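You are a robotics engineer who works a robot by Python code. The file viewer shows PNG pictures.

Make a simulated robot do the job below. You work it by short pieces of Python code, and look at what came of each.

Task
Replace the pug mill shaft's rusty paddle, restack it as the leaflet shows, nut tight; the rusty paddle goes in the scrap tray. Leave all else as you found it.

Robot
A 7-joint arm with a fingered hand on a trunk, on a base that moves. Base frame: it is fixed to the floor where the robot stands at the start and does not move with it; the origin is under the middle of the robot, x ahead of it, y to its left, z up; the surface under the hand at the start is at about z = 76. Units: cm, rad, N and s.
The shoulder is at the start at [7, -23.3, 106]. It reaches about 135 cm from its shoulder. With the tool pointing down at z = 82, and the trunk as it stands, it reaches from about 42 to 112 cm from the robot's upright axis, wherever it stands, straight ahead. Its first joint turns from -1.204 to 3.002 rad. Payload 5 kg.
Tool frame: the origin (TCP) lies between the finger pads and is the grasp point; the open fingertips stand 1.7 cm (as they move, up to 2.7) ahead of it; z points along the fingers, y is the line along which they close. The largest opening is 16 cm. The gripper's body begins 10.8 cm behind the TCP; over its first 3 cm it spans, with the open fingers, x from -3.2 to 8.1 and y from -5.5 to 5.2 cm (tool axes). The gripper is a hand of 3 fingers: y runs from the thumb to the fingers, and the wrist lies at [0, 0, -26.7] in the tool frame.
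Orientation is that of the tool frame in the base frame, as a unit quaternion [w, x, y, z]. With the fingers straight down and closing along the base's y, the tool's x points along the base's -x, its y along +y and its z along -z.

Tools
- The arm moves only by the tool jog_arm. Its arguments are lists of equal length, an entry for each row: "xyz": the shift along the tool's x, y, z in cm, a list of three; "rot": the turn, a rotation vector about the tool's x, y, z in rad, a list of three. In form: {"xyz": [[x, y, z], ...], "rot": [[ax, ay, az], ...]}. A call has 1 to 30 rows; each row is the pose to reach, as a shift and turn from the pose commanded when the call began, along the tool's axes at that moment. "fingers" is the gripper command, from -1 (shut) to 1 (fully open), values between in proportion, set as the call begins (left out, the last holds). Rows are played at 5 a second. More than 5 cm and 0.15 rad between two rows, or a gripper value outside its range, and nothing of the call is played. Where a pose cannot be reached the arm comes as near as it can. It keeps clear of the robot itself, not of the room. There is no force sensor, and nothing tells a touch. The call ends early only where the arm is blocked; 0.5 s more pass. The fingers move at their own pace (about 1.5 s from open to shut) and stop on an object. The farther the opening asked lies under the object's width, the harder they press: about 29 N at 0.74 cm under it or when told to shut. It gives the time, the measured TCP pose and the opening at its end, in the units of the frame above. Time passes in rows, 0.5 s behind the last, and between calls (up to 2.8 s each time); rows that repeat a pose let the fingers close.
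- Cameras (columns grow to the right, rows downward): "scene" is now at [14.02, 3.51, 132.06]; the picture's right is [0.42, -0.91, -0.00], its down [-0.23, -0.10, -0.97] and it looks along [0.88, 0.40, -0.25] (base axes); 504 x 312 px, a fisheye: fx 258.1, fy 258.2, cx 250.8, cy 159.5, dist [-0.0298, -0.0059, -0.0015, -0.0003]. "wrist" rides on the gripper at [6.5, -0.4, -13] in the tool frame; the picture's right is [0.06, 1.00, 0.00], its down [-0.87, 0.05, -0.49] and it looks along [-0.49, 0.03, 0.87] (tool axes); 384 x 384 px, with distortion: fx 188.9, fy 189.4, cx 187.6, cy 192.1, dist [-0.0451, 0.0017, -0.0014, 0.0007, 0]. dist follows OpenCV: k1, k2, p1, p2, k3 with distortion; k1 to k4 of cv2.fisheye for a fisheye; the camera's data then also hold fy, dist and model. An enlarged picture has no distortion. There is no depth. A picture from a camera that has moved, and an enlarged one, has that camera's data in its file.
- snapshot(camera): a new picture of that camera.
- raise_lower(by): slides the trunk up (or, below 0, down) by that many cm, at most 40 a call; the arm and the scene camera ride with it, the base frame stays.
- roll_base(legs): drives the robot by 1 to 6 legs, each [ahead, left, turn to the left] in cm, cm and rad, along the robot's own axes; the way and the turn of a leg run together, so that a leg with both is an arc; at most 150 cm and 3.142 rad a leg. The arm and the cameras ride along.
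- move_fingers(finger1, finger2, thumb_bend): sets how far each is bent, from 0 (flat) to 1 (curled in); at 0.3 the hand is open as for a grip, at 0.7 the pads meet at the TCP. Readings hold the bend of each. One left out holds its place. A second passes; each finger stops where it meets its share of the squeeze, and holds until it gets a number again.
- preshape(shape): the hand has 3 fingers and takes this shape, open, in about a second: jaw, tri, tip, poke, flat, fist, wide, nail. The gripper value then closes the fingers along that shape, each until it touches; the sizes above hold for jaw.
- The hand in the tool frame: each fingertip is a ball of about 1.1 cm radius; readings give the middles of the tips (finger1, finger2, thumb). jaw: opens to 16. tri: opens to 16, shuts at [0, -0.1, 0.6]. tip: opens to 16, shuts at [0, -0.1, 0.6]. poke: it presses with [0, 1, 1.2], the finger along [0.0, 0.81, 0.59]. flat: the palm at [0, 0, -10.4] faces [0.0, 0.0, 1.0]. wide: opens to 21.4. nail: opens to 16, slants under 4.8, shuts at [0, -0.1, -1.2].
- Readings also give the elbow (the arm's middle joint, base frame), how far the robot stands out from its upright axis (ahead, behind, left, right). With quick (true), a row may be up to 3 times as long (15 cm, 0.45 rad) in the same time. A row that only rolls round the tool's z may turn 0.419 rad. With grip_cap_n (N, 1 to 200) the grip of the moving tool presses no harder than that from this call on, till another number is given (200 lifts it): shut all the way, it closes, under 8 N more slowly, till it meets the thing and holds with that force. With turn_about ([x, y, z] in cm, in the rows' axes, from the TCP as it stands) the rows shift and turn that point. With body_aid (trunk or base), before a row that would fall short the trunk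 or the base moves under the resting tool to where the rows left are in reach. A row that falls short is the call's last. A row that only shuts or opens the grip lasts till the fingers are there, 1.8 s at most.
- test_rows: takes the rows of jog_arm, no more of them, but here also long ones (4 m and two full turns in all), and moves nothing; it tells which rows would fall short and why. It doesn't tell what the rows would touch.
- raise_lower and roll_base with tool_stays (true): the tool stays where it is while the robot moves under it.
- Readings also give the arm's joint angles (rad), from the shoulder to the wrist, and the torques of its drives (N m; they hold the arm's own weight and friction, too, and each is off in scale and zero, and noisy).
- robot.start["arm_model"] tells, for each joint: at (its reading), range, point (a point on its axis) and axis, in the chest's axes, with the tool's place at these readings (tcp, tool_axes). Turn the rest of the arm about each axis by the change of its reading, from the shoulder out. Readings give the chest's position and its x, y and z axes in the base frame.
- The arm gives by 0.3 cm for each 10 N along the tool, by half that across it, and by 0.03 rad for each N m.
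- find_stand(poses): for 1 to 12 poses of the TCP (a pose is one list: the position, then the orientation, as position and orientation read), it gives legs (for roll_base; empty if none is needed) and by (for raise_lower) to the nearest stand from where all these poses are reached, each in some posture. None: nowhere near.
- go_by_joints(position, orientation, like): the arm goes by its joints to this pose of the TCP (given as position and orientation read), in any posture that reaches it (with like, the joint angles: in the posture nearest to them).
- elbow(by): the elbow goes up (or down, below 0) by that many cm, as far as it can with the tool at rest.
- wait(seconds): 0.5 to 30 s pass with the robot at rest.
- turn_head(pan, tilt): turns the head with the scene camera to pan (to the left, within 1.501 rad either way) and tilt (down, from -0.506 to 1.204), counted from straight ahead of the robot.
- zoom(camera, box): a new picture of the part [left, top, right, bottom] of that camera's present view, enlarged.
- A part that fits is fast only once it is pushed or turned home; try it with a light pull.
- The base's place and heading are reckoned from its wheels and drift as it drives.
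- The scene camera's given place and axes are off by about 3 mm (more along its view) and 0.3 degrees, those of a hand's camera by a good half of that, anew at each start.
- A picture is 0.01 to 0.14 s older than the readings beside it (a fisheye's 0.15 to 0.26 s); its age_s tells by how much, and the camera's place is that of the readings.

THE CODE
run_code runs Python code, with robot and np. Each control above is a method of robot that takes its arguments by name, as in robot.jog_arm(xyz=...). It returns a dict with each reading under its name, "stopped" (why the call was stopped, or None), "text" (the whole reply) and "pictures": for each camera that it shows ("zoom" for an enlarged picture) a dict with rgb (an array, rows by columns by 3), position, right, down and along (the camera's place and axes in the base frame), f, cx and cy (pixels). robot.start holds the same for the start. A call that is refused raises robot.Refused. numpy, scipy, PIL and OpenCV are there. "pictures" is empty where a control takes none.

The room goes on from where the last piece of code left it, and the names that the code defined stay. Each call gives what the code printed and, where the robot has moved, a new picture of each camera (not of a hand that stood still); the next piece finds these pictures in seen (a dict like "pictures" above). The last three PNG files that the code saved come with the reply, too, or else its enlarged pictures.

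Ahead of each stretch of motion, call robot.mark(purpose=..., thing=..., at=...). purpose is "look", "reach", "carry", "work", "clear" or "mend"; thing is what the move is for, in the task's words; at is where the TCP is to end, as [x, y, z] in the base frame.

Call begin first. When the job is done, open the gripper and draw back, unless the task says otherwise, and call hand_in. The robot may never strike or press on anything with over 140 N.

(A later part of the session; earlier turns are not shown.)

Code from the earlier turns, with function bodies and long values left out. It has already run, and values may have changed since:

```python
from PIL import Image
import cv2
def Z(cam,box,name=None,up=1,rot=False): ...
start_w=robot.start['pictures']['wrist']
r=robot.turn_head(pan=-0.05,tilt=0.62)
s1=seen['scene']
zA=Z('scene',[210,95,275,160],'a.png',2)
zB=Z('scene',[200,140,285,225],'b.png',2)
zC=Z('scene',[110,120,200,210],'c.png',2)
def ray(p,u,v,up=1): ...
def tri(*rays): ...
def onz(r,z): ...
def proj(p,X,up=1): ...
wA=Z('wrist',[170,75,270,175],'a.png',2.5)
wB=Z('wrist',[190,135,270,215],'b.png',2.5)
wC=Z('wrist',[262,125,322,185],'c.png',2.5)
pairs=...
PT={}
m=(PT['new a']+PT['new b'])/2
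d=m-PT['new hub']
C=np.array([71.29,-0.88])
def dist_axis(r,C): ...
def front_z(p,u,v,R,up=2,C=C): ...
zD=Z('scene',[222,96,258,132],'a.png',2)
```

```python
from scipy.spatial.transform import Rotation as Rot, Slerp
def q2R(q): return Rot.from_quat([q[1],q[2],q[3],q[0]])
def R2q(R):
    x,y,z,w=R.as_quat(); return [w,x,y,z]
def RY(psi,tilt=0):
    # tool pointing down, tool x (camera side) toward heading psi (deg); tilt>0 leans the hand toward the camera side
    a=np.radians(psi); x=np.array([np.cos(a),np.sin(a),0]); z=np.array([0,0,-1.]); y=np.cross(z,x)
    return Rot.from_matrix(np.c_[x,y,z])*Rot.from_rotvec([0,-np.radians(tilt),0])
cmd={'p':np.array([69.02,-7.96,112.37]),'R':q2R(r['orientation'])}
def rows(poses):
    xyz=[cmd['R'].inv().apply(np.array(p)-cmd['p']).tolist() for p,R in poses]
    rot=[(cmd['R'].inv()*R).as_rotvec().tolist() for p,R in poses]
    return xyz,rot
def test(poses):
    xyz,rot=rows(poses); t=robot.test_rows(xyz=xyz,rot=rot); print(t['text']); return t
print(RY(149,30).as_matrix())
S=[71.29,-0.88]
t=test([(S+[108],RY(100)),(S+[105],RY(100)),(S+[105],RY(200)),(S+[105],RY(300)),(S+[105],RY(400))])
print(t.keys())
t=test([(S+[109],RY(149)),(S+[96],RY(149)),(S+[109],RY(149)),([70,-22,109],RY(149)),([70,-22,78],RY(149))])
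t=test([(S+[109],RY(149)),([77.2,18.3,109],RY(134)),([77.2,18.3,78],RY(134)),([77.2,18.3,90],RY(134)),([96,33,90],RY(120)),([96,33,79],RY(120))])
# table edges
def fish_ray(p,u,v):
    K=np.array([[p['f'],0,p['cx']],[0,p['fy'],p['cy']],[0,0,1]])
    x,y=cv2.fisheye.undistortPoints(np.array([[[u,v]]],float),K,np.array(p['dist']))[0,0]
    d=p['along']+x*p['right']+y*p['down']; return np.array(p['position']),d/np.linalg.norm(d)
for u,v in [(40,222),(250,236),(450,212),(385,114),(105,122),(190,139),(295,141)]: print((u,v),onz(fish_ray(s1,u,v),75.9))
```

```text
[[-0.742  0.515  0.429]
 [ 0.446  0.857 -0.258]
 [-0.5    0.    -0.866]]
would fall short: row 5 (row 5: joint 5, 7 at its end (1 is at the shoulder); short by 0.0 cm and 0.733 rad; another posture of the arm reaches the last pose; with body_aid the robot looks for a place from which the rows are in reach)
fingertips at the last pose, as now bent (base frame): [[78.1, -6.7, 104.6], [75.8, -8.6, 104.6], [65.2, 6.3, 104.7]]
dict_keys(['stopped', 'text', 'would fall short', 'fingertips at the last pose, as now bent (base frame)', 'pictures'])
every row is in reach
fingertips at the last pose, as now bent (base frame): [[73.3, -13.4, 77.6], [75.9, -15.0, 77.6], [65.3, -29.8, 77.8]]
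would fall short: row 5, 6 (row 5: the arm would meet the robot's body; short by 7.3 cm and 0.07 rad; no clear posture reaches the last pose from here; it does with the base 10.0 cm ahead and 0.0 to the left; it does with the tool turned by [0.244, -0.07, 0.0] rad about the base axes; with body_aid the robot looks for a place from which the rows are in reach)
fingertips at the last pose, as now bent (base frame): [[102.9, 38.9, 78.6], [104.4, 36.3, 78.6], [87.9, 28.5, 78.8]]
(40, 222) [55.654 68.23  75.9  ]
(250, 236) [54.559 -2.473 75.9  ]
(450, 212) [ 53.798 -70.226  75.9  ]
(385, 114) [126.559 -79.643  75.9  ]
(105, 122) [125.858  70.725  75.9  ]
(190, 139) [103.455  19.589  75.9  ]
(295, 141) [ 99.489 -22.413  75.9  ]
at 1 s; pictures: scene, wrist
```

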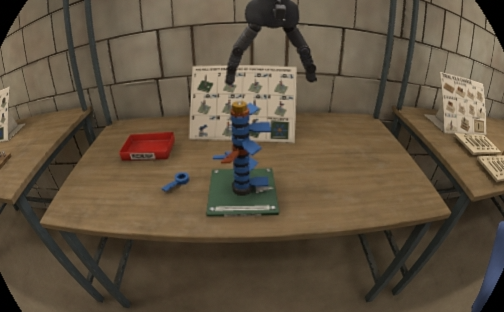

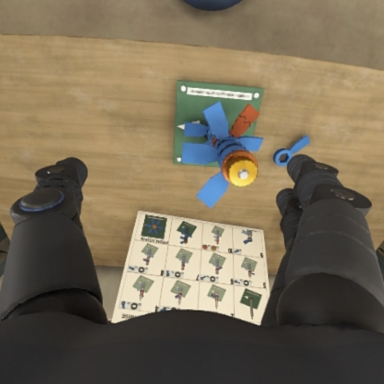

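```python
t=test([(S+[108],RY(120)),(S+[105],RY(120)),(S+[105],RY(60)),(S+[105],RY(0)),(S+[105],RY(-60))])
t=test([(S+[108],RY(120)),(S+[105],RY(120)),(S+[105],RY(200)),(S+[105],RY(300)),(S+[105],RY(340)),(S+[105],RY(360)),(S+[105],RY(420))])
t=test([(S+[108],RY(180)),(S+[105],RY(180)),(S+[105],RY(260)),(S+[105],RY(340)),(S+[105],RY(420)),(S+[105],RY(460))])
am=robot.start['arm_model']
def fk(q,chest=None):
    R=Rot.identity(); t=np.zeros(3); pts=[]
    for i in range(7):
        a=np.array(am['axis'][i]); p=np.array(am['point'][i]); pts.append(R.apply(p)+t)
        Ri=Rot.from_rotvec(a/np.linalg.norm(a)*(q[i]-am['at'][i]))
        t=R.apply(p-Ri.apply(p))+t; R=R*Ri
    return R.apply(am['tcp'])+t, R*Rot.from_matrix(np.array(am['tool_axes']).T), np.array(pts)
print(fk(r['joint angles']))
```

```text
would fall short: row 3, 4, 5 (row 3: joint 5, 7 at its end (1 is at the shoulder); short by 0.1 cm and 0.384 rad; another posture of the arm reaches the last pose; with body_aid the robot looks for a place from which the rows are in reach)
fingertips at the last pose, as now bent (base frame): [[64.1, -6.6, 104.5], [62.6, -4.0, 104.5], [79.1, 3.9, 104.8]]
would fall short: row 6, 7 (row 6: joint 5, 7 at its end (1 is at the shoulder); short by 0.1 cm and 1.414 rad; another posture of the arm reaches the last pose; with body_aid the robot looks for a place from which the rows are in reach)
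fingertips at the last pose, as now bent (base frame): [[79.7, -3.9, 104.6], [78.2, -6.5, 104.6], [63.2, 3.8, 104.7]]
would fall short: row 5, 6 (row 5: joint 5, 7 at its end (1 is at the shoulder); short by 0.1 cm and 0.384 rad; another posture of the arm reaches the last pose; with body_aid the robot looks for a place from which the rows are in reach)
fingertips at the last pose, as now bent (base frame): [[79.7, 2.3, 104.6], [80.3, -0.7, 104.6], [62.1, -2.4, 104.7]]
(array([67.999, -7.306,  7.18 ]), Rotation.from_matrix(array([[-1.   ,  0.001,  0.006],
                            [ 0.001,  1.   , -0.004],
                            [-0.006, -0.004, -1.   ]])), array([[  6.58 , -14.23 ,   0.12 ],
       [  6.58 , -23.02 ,   0.15 ],
       [ 16.158, -29.596,  12.343],
       [ 40.534, -41.744,  40.95 ],
       [ 61.527,  -4.703,  40.383],
       [ 67.837,  -7.195,  33.85 ],
       [ 67.871,  -7.221,  28.35 ]]))
at 1 s; pictures: scene, wrist
```

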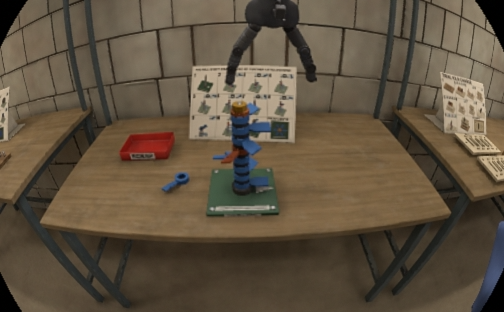

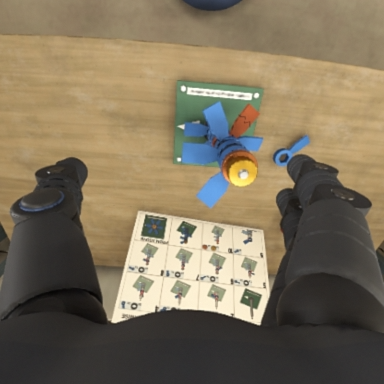

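```python
def rows(poses):
    xyz=[cmd['R'].inv().apply(np.array(p)-cmd['p']).tolist() for p,R in poses]
    rot=[];prev=np.zeros(3)
    for p,R in poses:
        v=(cmd['R'].inv()*R).as_rotvec(); n=np.linalg.norm(v)
        if n>1e-6:
            c=[v+v/n*2*np.pi*k for k in (-1,0,1)]
            v=min(c,key=lambda w:np.linalg.norm(w-prev))
        rot.append(v.tolist()); prev=v
    return xyz,rot
t=test([(S+[108],RY(180)),(S+[105],RY(180)),(S+[105],RY(260)),(S+[105],RY(340)),(S+[105],RY(400)),(S+[105],RY(420)),(S+[105],RY(440))])
```

```text
every row is in reach
fingertips at the last pose, as now bent (base frame): [[80.3, -0.8, 104.6], [79.8, -3.8, 104.6], [62.1, 0.8, 104.7]]
at 1 s; pictures: scene, wrist
```

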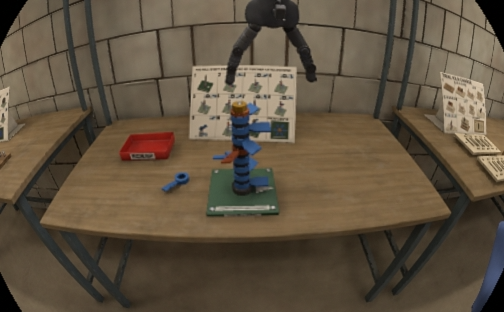

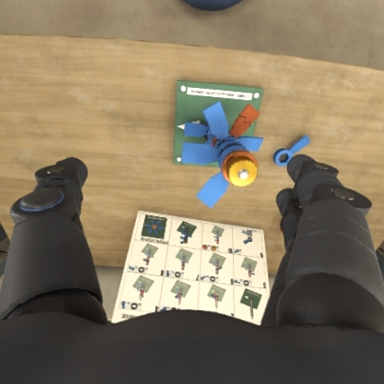

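```python
from scipy.ndimage import gaussian_filter1d
cmd['s']=np.array([69.02,-7.96,112.37,180.,0.])   # x,y,z,psi,tilt
LOG=[]
def plan(wps,v=4.0,w=7.8,blend=0.0,ramp=2.0,s0=None):
    """wps: [x,y,z,psi,tilt]; v cm/row, w deg/row; blend: corner radius in rows"""
    P=np.array([cmd['s'] if s0 is None else s0]+[list(a) for a in wps],float)
    vs=np.broadcast_to(v,len(wps))
    d=np.array([max(np.linalg.norm(P[i+1,:3]-P[i,:3])/vs[i],np.linalg.norm(P[i+1,3:]-P[i,3:])/w,1e-3) for i in range(len(wps))])
    T=np.r_[0,np.cumsum(d)]; dt=0.02
    pad=3*blend+0.1
    tt=np.arange(-pad,T[-1]+pad,dt)
    Q=np.array([np.interp(tt,T,P[:,k]) for k in range(5)]).T
    if blend>0: Q=gaussian_filter1d(Q,blend/dt,axis=0,mode='nearest')
    # arclength in row-time
    prog=np.interp(tt,T,T); 
    if blend>0: prog=gaussian_filter1d(prog,blend/dt,mode='nearest')
    prog=prog+np.arange(len(prog))*1e-9
    L=T[-1]; ra=min(ramp,L); n=max(1,int(np.ceil(L+ra)))
    t=np.arange(1,n+1)/n*(L+ra)
    s=np.where(t<ra,t**2/(2*max(ra,1e-6)),np.where(t>L,L-(L+ra-t)**2/(2*max(ra,1e-6)),t-ra/2))
    out=np.array([np.interp(s,prog,Q[:,k]) for k in range(5)]).T
    out[-1]=P[-1]
    return out
def state(r):
    R=q2R(r['orientation']); M=R.as_matrix()
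    return np.array(r['position']),R
def report(r):
    p,R=state(r); e=(R*cmd['R'].inv()).as_rotvec()
    print('t',r['t'],'stopped',r['stopped'],'| cmd',cmd['s'],'meas',p,'err',p-cmd['p'],'rot err',np.round(e,3))
    print('  grip',r['grip_width'],'bend',r['bend'],'tips',r['fingertips'])
    print('  q',r['joint angles'],'tau',r['joint torques'],'chest',r['chest position'])
def play(traj,quiet=False,**kw):
    traj=np.atleast_2d(np.array(traj,float)); assert len(traj)<=30,len(traj)
    poses=[(s[:3],RY(s[3],s[4])) for s in traj]
    xyz,rot=rows(poses)
    r=robot.jog_arm(xyz=xyz,rot=rot,**kw)
    cmd['s']=traj[-1].copy(); cmd['p']=traj[-1,:3].copy(); cmd['R']=poses[-1][1]
    LOG.append((cmd['s'].copy(),{k:v for k,v in r.items() if k!='pictures'}))
    if not quiet or r['stopped']: report(r)
    if r['stopped'] or 'short' in r['text']: print(r['text']); raise RuntimeError('stopped')
    return r
def move(wps,v=4.0,w=7.8,blend=0.0,ramp=2.0,**kw):
    return play(plan(wps,v,w,blend,ramp),**kw)
def G(wd): return float(np.clip(wd/8-1,-1,1))
def hold(n=1,**kw): return play([cmd['s']]*n,**kw)
tr=plan([S+[108,100,0]]); print(tr)
robot.mark(purpose='reach',thing='nut',at=S+[105.1])
r=play(tr,fingers=G(6.5))
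```

```text
[[ 69.069  -7.807 112.275 178.267   0.   ]
 [ 69.217  -7.346 111.991 173.067   0.   ]
 [ 69.425  -6.698 111.591 165.738   0.   ]
 [ 69.633  -6.047 111.189 158.385   0.   ]
 [ 69.842  -5.396 110.788 151.031   0.   ]
 [ 70.051  -4.745 110.386 143.677   0.   ]
 [ 70.259  -4.095 109.984 136.323   0.   ]
 [ 70.468  -3.444 109.582 128.969   0.   ]
 [ 70.677  -2.793 109.181 121.615   0.   ]
 [ 70.885  -2.142 108.779 114.262   0.   ]
 [ 71.093  -1.494 108.379 106.933   0.   ]
 [ 71.241  -1.033 108.095 101.733   0.   ]
 [ 71.29   -0.88  108.    100.      0.   ]]
t 4.8 stopped None | cmd [ 71.29  -0.88 108.   100.     0.  ] meas [ 71.22  -0.68 108.25] err [-0.07  0.2   0.25] rot err [-0.005 -0.003  0.007]
  grip 6.49 bend [0.54, 0.54, 0.54] tips [[1.53, 4.29, 0.6], [-1.53, 4.28, 0.6], [0.02, -4.45, 0.48]]
  q [2.454, 0.274, -2.051, 1.695, -1.286, 0.803, 2.716] tau [44.88, 4.08, 13.99, -18.59, -0.06, 0.39, 0.39] chest [0.38, -0.27, 105.99]
at 5 s; pictures: scene, wrist
```

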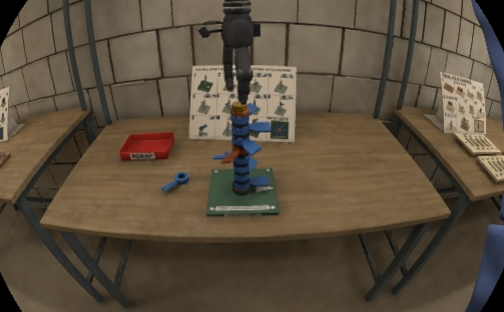

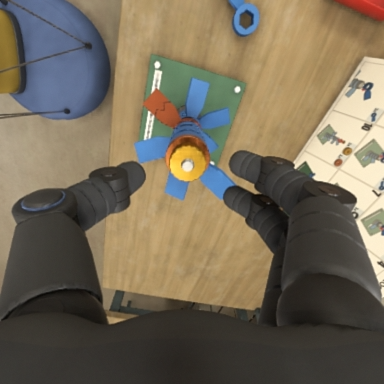

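```python
w2=Z('wrist',[156,130,220,194],'a.png',2.5)
z2=Z('scene',[210,65,270,125],'b.png',2)
w2b=Z('wrist',[212,0,276,64],'c.png',2.5)
print({a:b for a,b in w2.items() if a!='rgb'})
p,R=state(r); print(R.inv().apply(w2['position']-p), R.inv().apply(w2['along']),R.inv().apply(w2['right']))
p0,R0=state(robot.start); print(R0.inv().apply(start_w['position']-p0), R0.inv().apply(start_w['along']),R0.inv().apply(start_w['right']))
print(proj(w2,PT['stud'],2.5), proj(z2,[p+R.apply(t) for t in r['fingertips']],2))
```

```text
{'position': array([ 69.59,   5.76, 121.33]), 'right': array([0.971, 0.241, 0.002]), 'down': array([ 0.208, -0.843,  0.496]), 'along': array([ 0.121, -0.481, -0.868]), 'f': 1127.0, 'cx': 189.7, 'cy': 372.0, 'age_s': 0.029}
[  6.551  -0.412 -13.12 ] [-0.49   0.03   0.871] [0.062 0.998 0.   ]
[  6.742  -0.337 -13.164] [-0.494  0.031  0.869] [0.064 0.998 0.001]
[[477.954 565.32 ]] [[348.452 378.4  ]
 [531.66  362.62 ]
 [546.576 562.205]]
at 5 s; pictures: a.png, b.png, c.png
```

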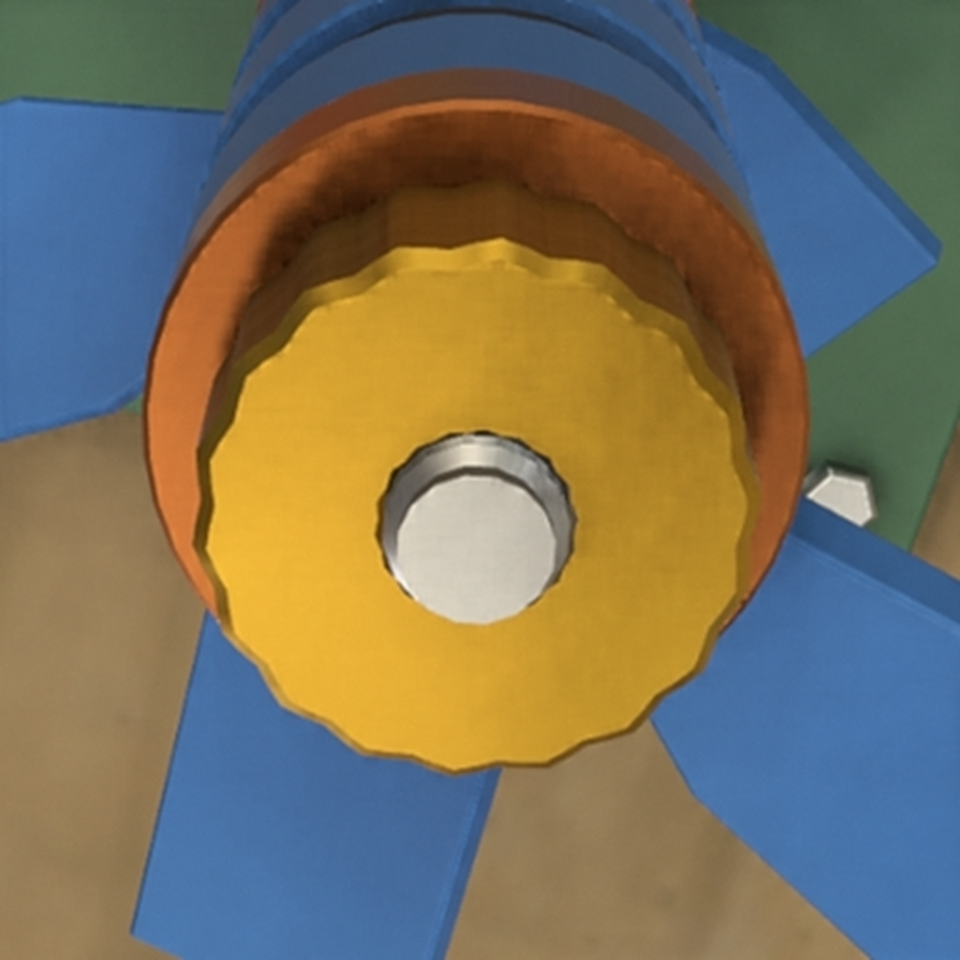

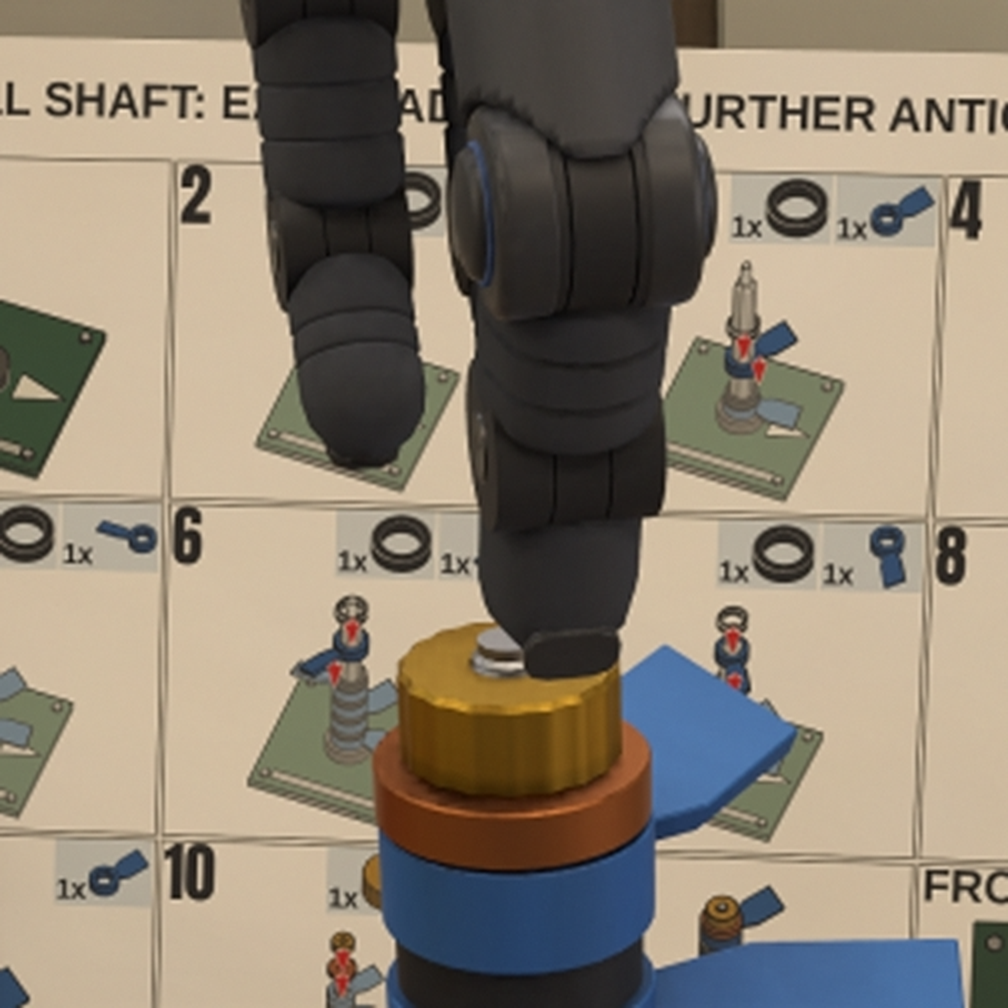

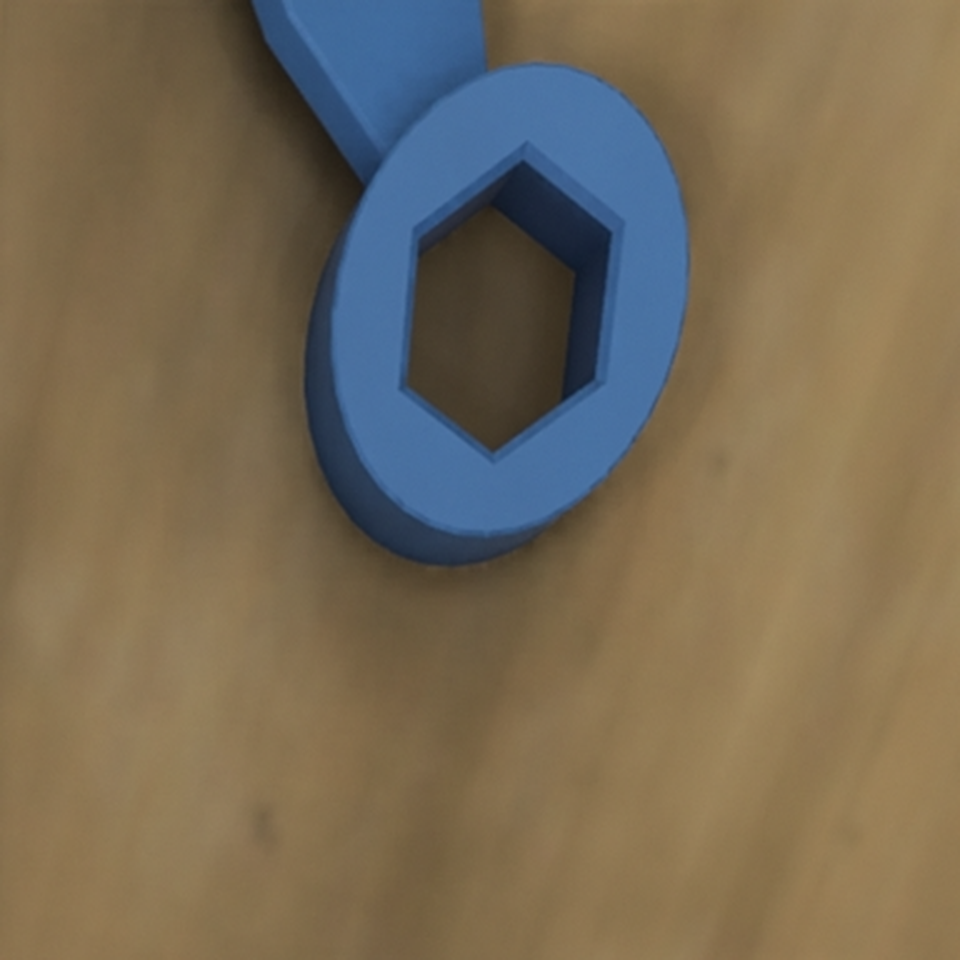

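```python
X,e=tri(ray(w2,477,548,2.5),ray(wB,644,483,2.5),ray(zA,465,138,2)); print(X,e)
X,e=tri(ray(w2,477,548,2.5),ray(wB,644,483,2.5)); print(X,e)
X,e=tri(ray(w2,477,548,2.5),ray(zA,465,138,2)); print(X,e)
CAMP=np.array([6.5,-0.4,-13.]); 
_r=np.array([0.0625,0.998,0.0005]);_a=np.array([-0.492,0.0305,0.870]);_a/=np.linalg.norm(_a);_r-=_a*(_a@_r);_r/=np.linalg.norm(_r)
CAMR=Rot.from_matrix(np.c_[_r,np.cross(_a,_r),_a])
def tool_from_cam(p):
    R=Rot.from_matrix(np.c_[p['right'],p['down'],p['along']])*CAMR.inv()
    return np.array(p['position'])-R.apply(CAMP),R
for pp in (start_w,wA,w2): 
    a,b=tool_from_cam(pp); print(a,b.as_matrix()[:,2])
```

```text
[ 71.288  -0.849 104.617] [0.06876939552057137, 0.03376195973165578, 0.07604548369059501]
[ 71.293  -0.807 104.596] [0.03551602037978688, 0.03551602037976877]
[ 71.273  -0.861 104.603] [0.06973246696495021, 0.0697324669649414]
[ 68.844  -7.903 112.563] [-0.001  0.002 -1.   ]
[ 68.791  -7.88  112.537] [-0.002  0.003 -1.   ]
[ 71.19   -0.599 108.352] [ 0.003 -0.003 -1.   ]
at 5 s; pictures: none, as the robot has not moved
```

```python
CAMP=np.array([6.64,-0.38,-13.14])
def est(r):
    p,R=state(r)
    if 'wrist' in r['pictures']:
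        a,b=tool_from_cam(r['pictures']['wrist']); print('  cam-derived',a,'err',a-cmd['p'],np.round((b*cmd['R'].inv()).as_rotvec(),3))
r=move([[71.33,-0.97,104.2,100,0]],v=2.0,ramp=1.5); est(r)
w3=Z('wrist',[120,125,260,265],'a.png',2.5)
z3=Z('scene',[215,80,265,130],'b.png',2)
print(proj(w3,[71.29,-0.85,104.61],2.5))
```

```text
t 6.0 stopped None | cmd [ 71.33  -0.97 104.2  100.     0.  ] meas [ 71.13  -0.86 104.38] err [-0.2   0.11  0.18] rot err [-0.004 -0.002  0.007]
  grip 6.49 bend [0.54, 0.54, 0.54] tips [[1.53, 4.29, 0.6], [-1.53, 4.28, 0.6], [0.02, -4.45, 0.48]]
  q [2.41, 0.29, -2.047, 1.74, -1.251, 0.745, 2.765] tau [45.57, 3.22, 15.57, -18.21, -0.06, 0.29, 0.57] chest [0.39, -0.28, 105.97]
[[476.837 403.981]]
at 6 s; pictures: scene, wrist, a.png, b.png
```

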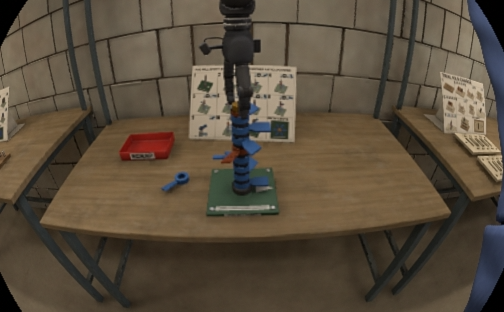

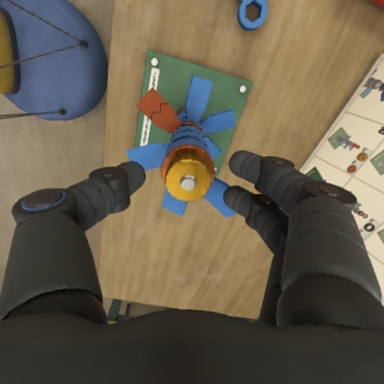

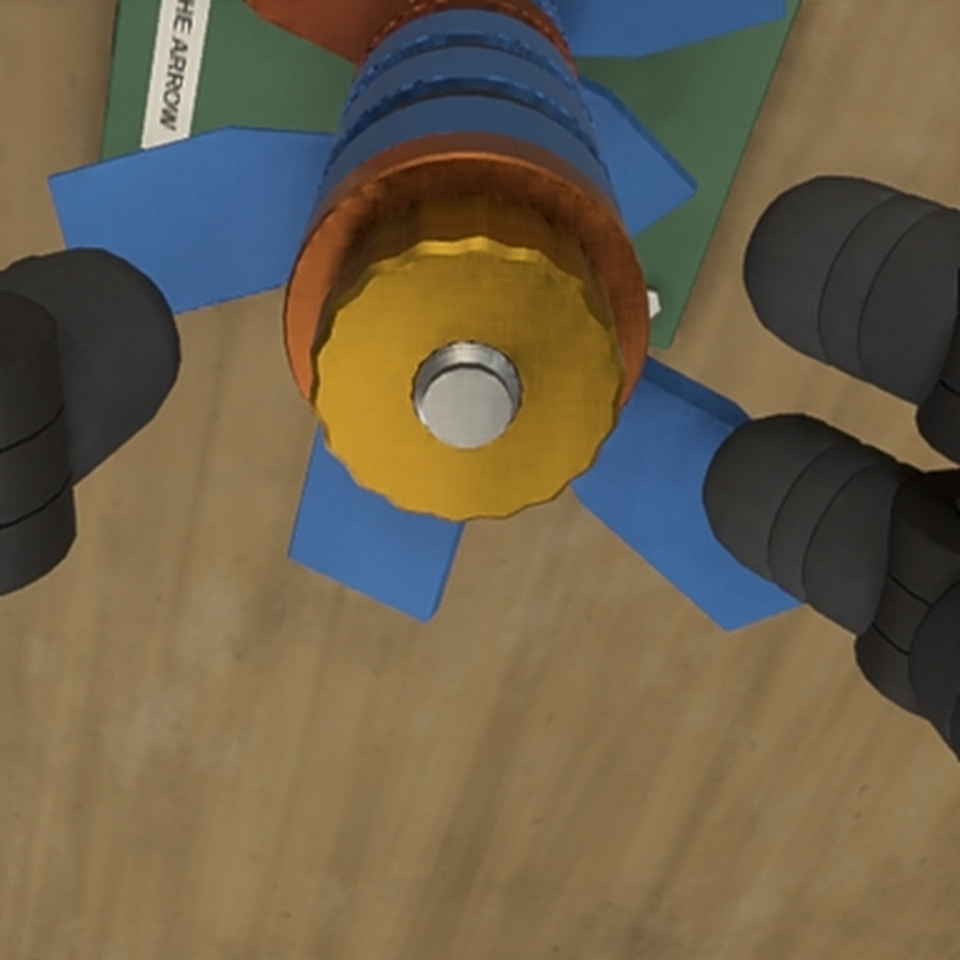

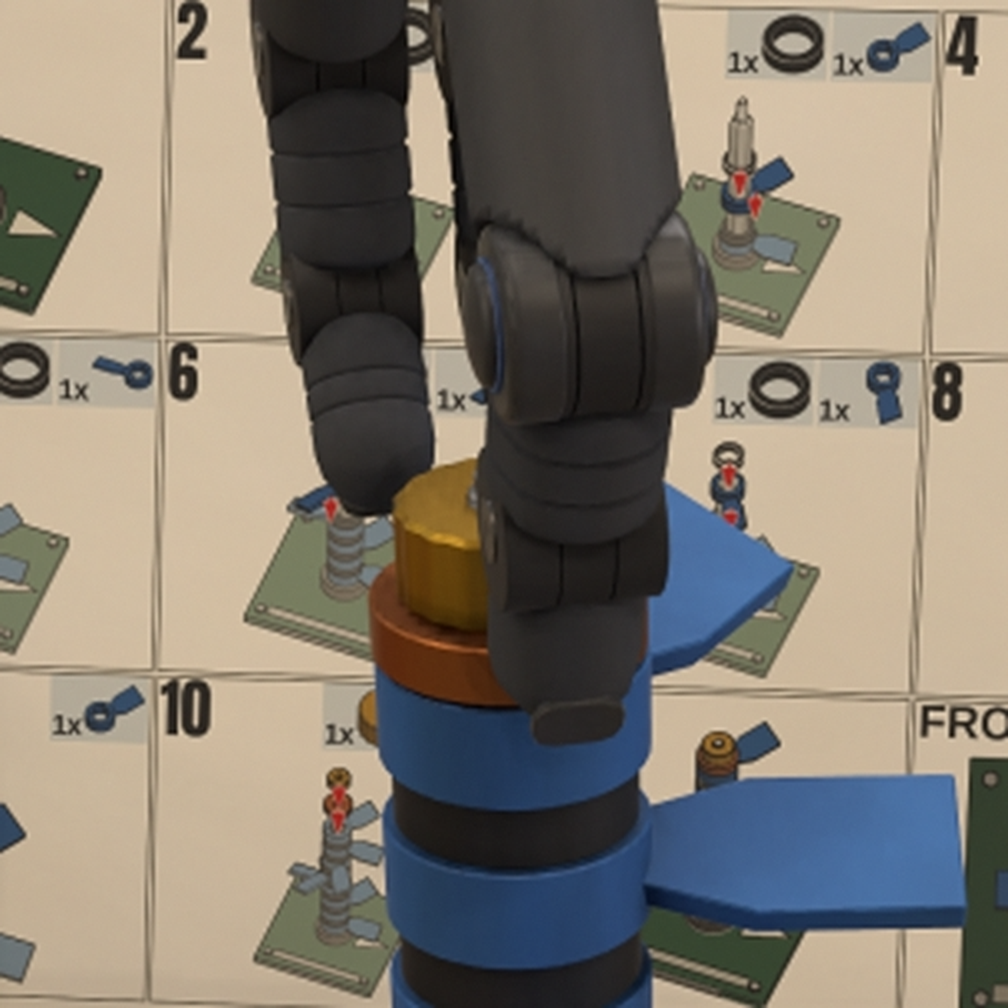

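```python
def tray(p,u,v,up=2.5):
    """ray in the tool frame through a pixel of an enlarged wrist picture"""
    u=(u+0.5)/up-0.5; v=(v+0.5)/up-0.5
    d=CAMR.apply([(u-p['cx'])/p['f'],(v-p['cy'])/p['f'],1]); return CAMP.copy(),d/np.linalg.norm(d)
print(onz(tray(w3,468,406),-0.23), onz(tray(w2,477,548),3.62))
robot.mark(purpose='work',thing='nut',at=[71.29,-0.85,104.35])
r=move([[71.40,-0.97,104.2,100,0]],ramp=0.01,fingers=-1)
r=hold(3)
w4=Z('wrist',[120,125,260,265],'a.png',2.5)
z4=Z('scene',[215,80,265,130],'b.png',2)
```

```text
[ 0.038  0.069 -0.23 ] [-0.05   0.046  3.62 ]
t 8.1 stopped None | cmd [ 71.4   -0.97 104.2  100.     0.  ] meas [ 71.12  -0.85 104.42] err [-0.28  0.12  0.22] rot err [-0.005 -0.003  0.007]
  grip 2.76 bend [0.63, 0.64, 0.63] tips [[1.51, 2.35, 0.59], [-1.54, 2.43, 0.54], [-0.02, -2.54, 0.52]]
  q [2.412, 0.291, -2.046, 1.742, -1.251, 0.744, 2.765] tau [45.46, 4.25, 14.76, -17.5, 0.15, 0.28, 0.6] chest [0.38, -0.27, 105.97]
t 8.9 stopped None | cmd [ 71.4   -0.97 104.2  100.     0.  ] meas [ 71.12  -0.85 104.41] err [-0.28  0.12  0.21] rot err [ 0.001 -0.008  0.002]
  grip 2.72 bend [0.63, 0.64, 0.63] tips [[1.51, 2.35, 0.59], [-1.54, 2.43, 0.54], [0.01, -2.57, 0.39]]
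  q [2.41, 0.297, -2.042, 1.747, -1.246, 0.735, 2.777] tau [43.86, 3.21, 14.4, -18.41, 0.07, 0.4, 0.28] chest [0.37, -0.29, 105.97]
at 9 s; pictures: scene, wrist, a.png, b.png
```

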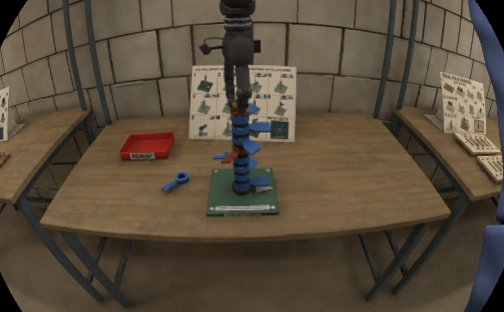

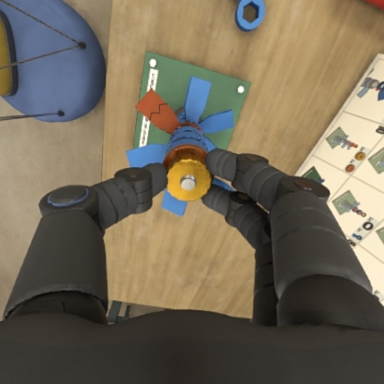

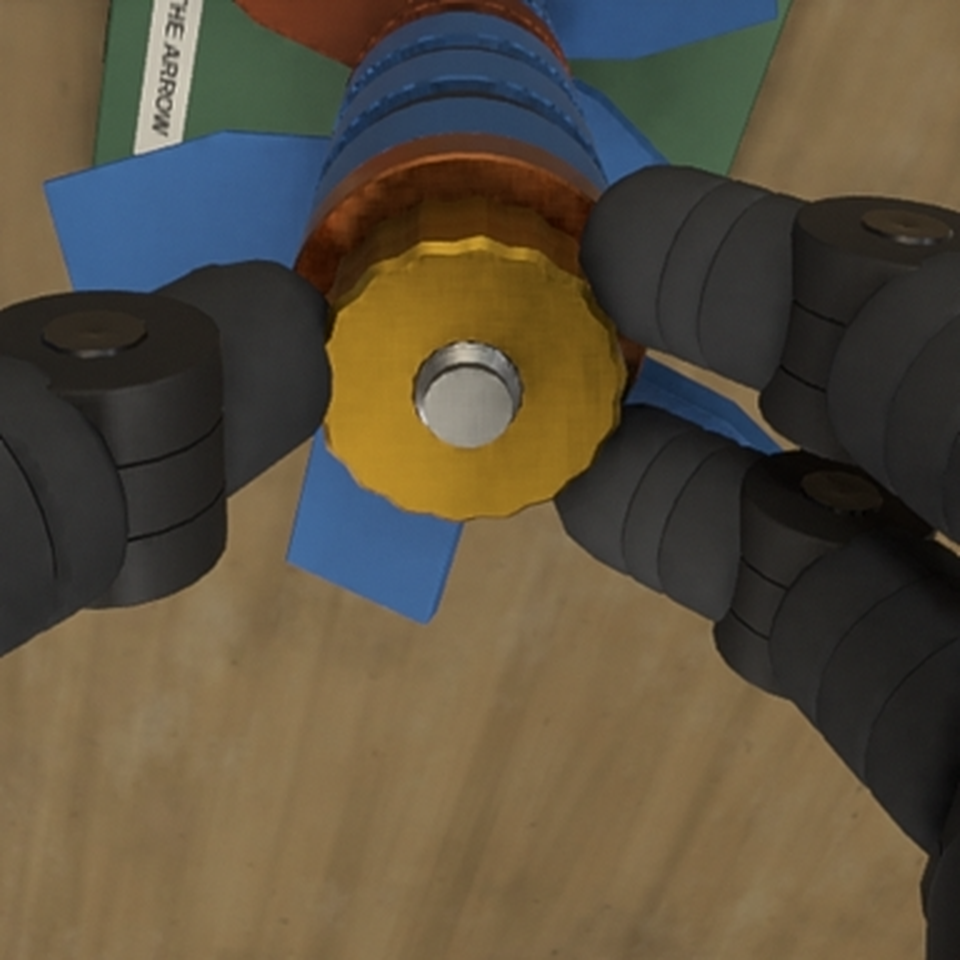

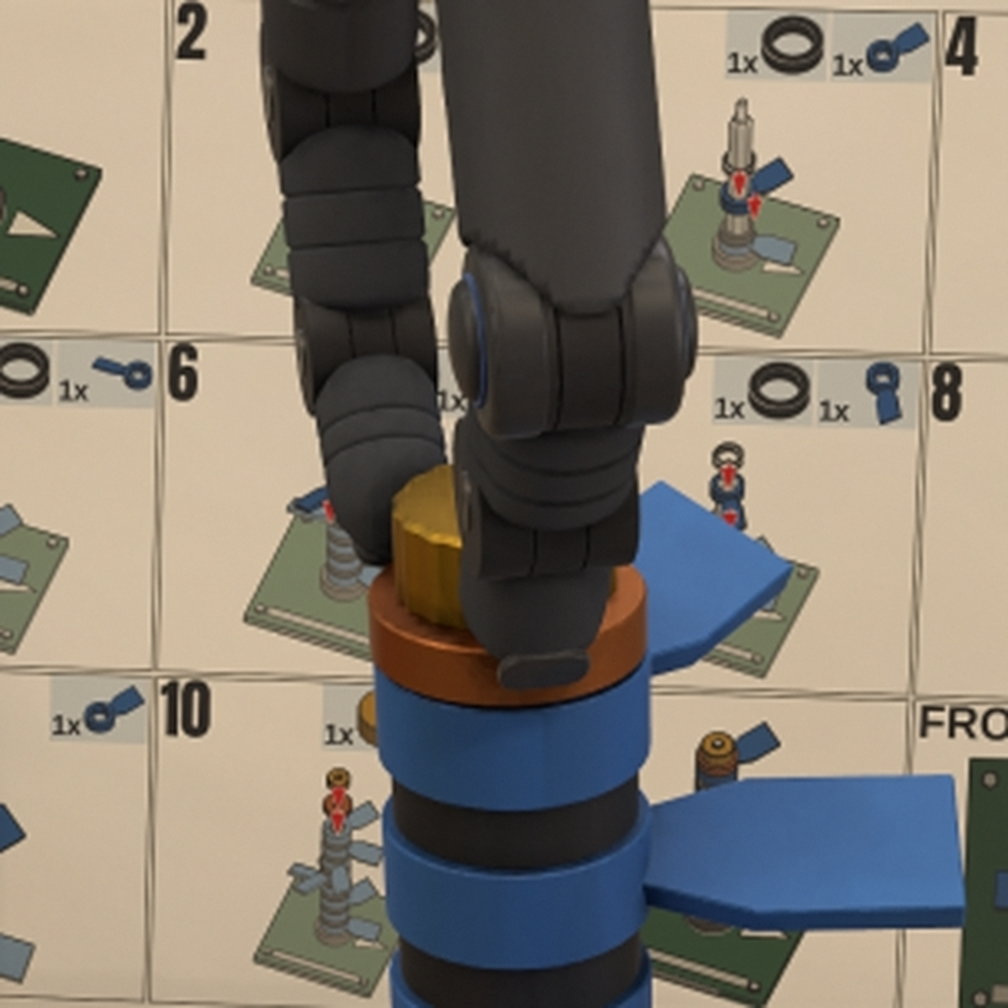

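```python
AX=np.array([71.48,-0.95]); OFF=np.array([0,0.15,0])
def screw(psi0,psi1,z0,z1,w=20,ramp=2.0):
    L=abs(psi1-psi0)/w; ra=min(ramp,L); n=int(np.ceil(L+ra)); t=np.arange(1,n+1)/n*(L+ra)
    s=np.where(t<ra,t**2/(2*ra),np.where(t>L,L-(L+ra-t)**2/(2*ra),t-ra/2))/L
    out=[]
    for a in s:
        psi=psi0+a*(psi1-psi0); xy=AX-RY(psi).apply(OFF)[:2]
        out.append([xy[0],xy[1],z0+a*(z1-z0),psi,0])
    return np.array(out)
r=play(screw(100,180,104.2,104.25,w=8))
w5=Z('wrist',[120,125,260,265],'a.png',2.5)
z5=Z('scene',[215,80,265,130],'b.png',2)
```

```text
t 11.6 stopped None | cmd [ 71.48  -1.1  104.25 180.     0.  ] meas [ 71.37  -0.99 104.47] err [-0.11  0.11  0.22] rot err [ 0.006 -0.004 -0.002]
  grip 2.61 bend [0.64, 0.64, 0.63] tips [[1.44, 2.27, 0.54], [-1.57, 2.29, 0.55], [0.01, -2.44, 0.47]]
  q [2.527, 0.243, -2.222, 1.77, -1.021, 0.822, 1.456] tau [44.95, 4.72, 13.93, -18.79, 0.12, 0.87, 0.37] chest [0.42, -0.27, 105.9]
at 12 s; pictures: scene, wrist, a.png, b.png
```

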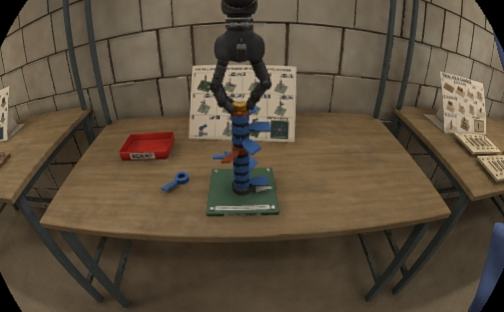

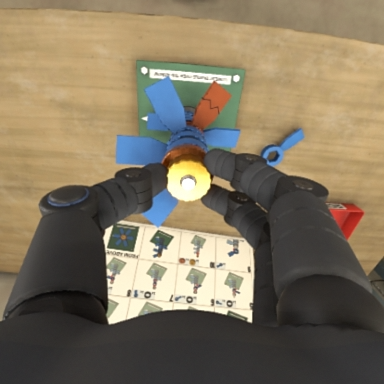

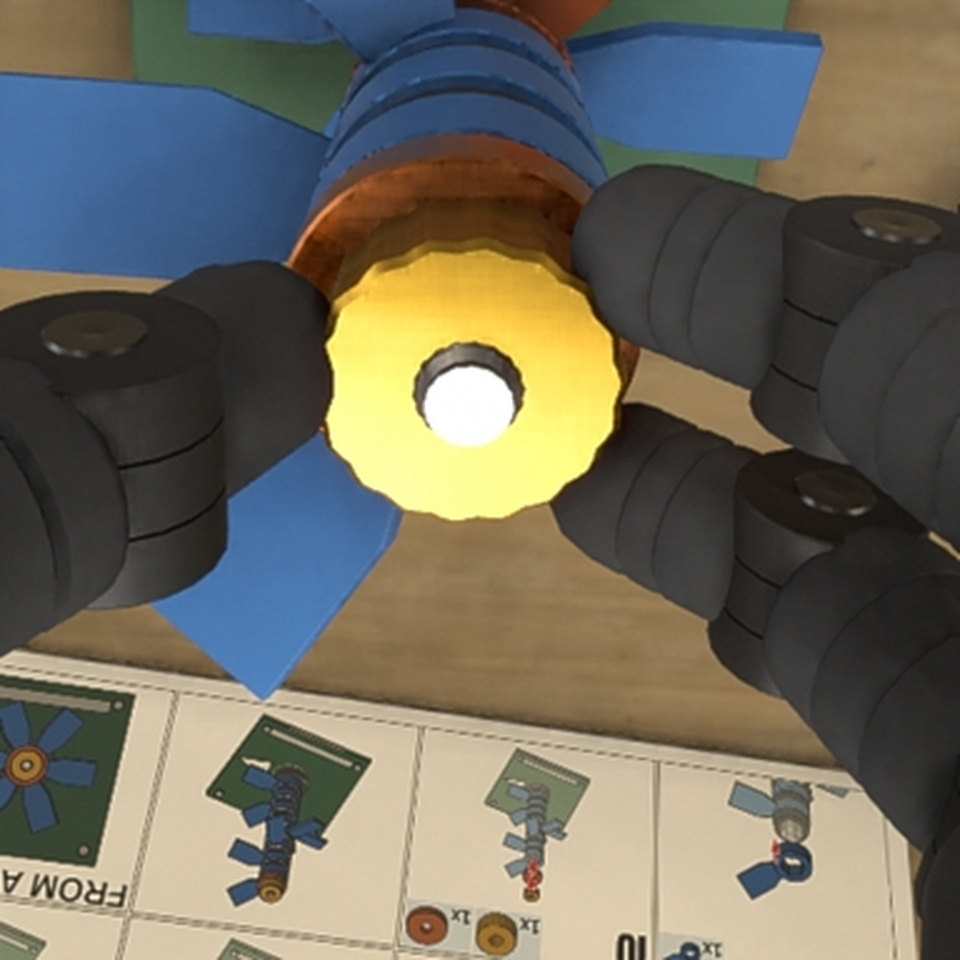

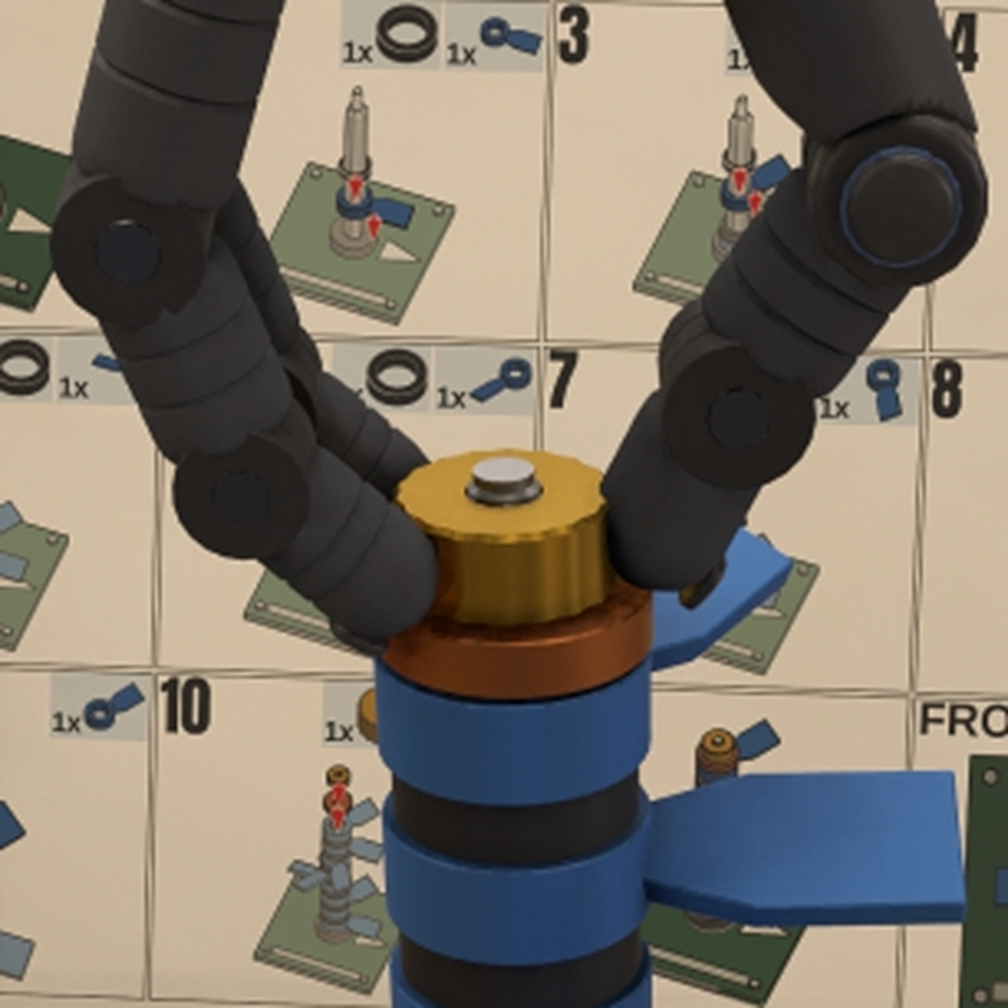

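```python
z5b=Z('scene',[222,96,258,132])
a=zD['rgb'][130:330,140:370]; b=z5b['rgb'][130:330,140:370]
Image.fromarray(np.hstack([a,b])).resize((460*3,600),Image.LANCZOS).save('a.png')
a=w4['rgb'][70:220,115:265]; b=w5['rgb'][70:220,115:265]
Image.fromarray(np.hstack([a,b])).resize((1200,600),Image.LANCZOS).save('b.png')
print(zD['f'],zD['cx'],zD['cy'],z5b['f'],z5b['cx'],z5b['cy'])
```

```text
1880.2 332.8 590.3 1880.2 332.8 590.3
at 12 s; pictures: a.png, b.png
```

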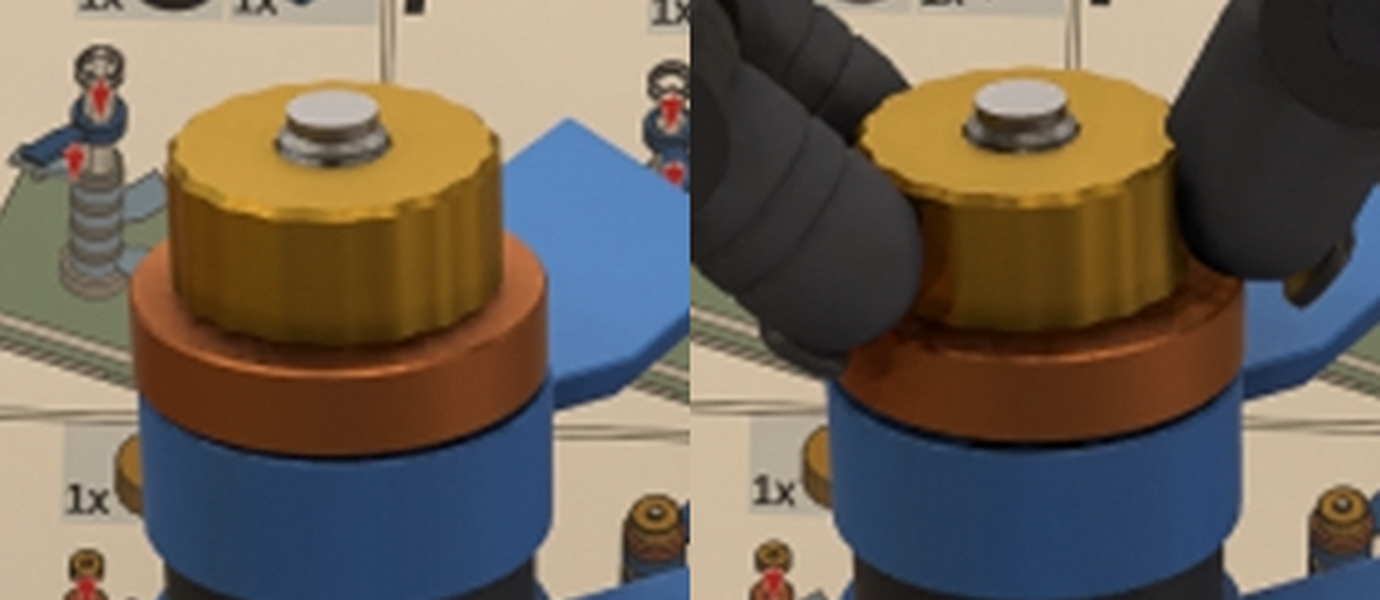

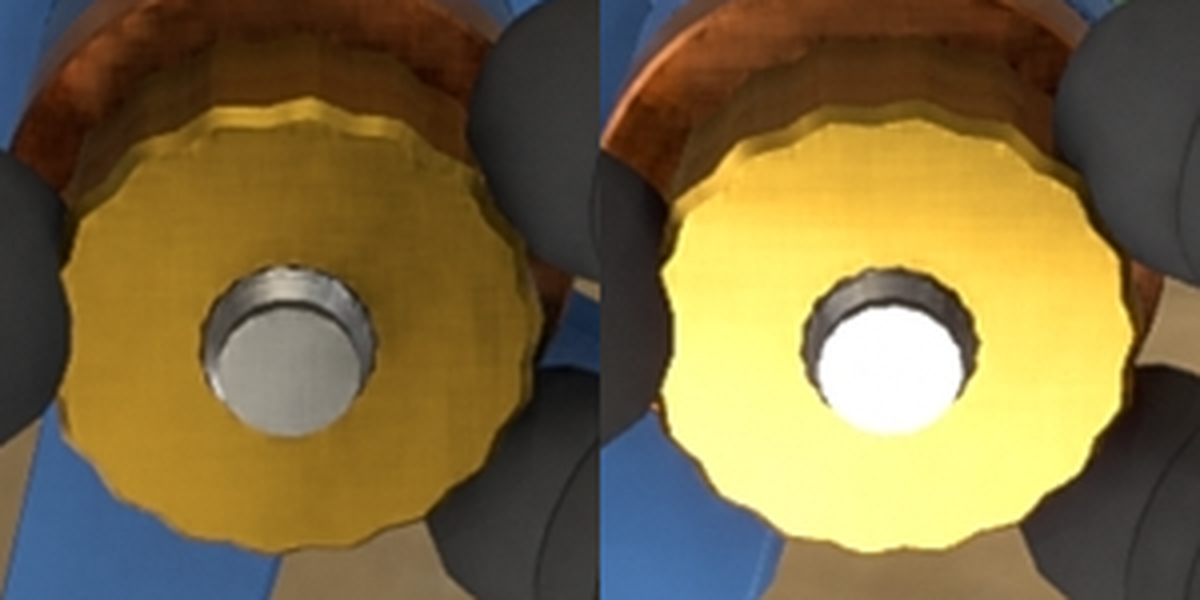

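```python
tr=screw(180,415,104.25,104.25+235/360*0.28,w=20)
try:
    r=play(tr)
except robot.Refused as e:
    print('refused',e)
```

```text
t 14.8 stopped None | cmd [ 71.357  -0.864 104.433 415.      0.   ] meas [ 71.19  -0.68 104.57] err [-0.167  0.184  0.137] rot err [-0.007 -0.004 -0.001]
  grip 2.6 bend [0.64, 0.64, 0.63] tips [[1.44, 2.27, 0.54], [-1.57, 2.29, 0.55], [0.01, -2.44, 0.47]]
  q [2.681, 0.103, -2.484, 1.799, -0.63, 0.922, -2.482] tau [44.28, 9.7, 9.46, -24.42, 0.28, 0.44, 0.5] chest [0.4, -0.13, 105.93]
at 15 s; pictures: scene, wrist
```

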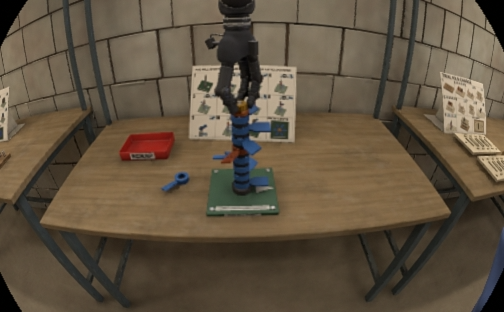

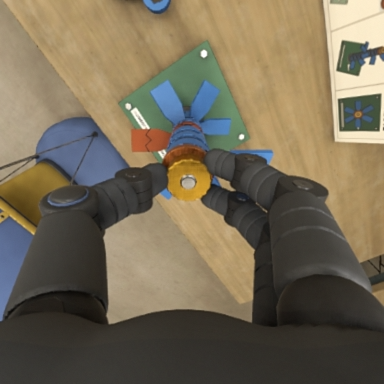

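```python
def cmpnut():
    z=Z('scene',[222,96,258,132]); w=Z('wrist',[156,150,220,214])
    a=zD['rgb'][100:330,140:370]; b=z['rgb'][100:330,140:370]
    Image.fromarray(np.hstack([a,b])).resize((460*3,690),Image.LANCZOS).save('a.png')
    Image.fromarray(w['rgb']).resize((768,768),Image.LANCZOS).save('b.png')
    return z,w
z6,w6=cmpnut()
print(r['elbow'])
```

```text
[34.62, -26.78, 155.25]
at 15 s; pictures: a.png, b.png
```

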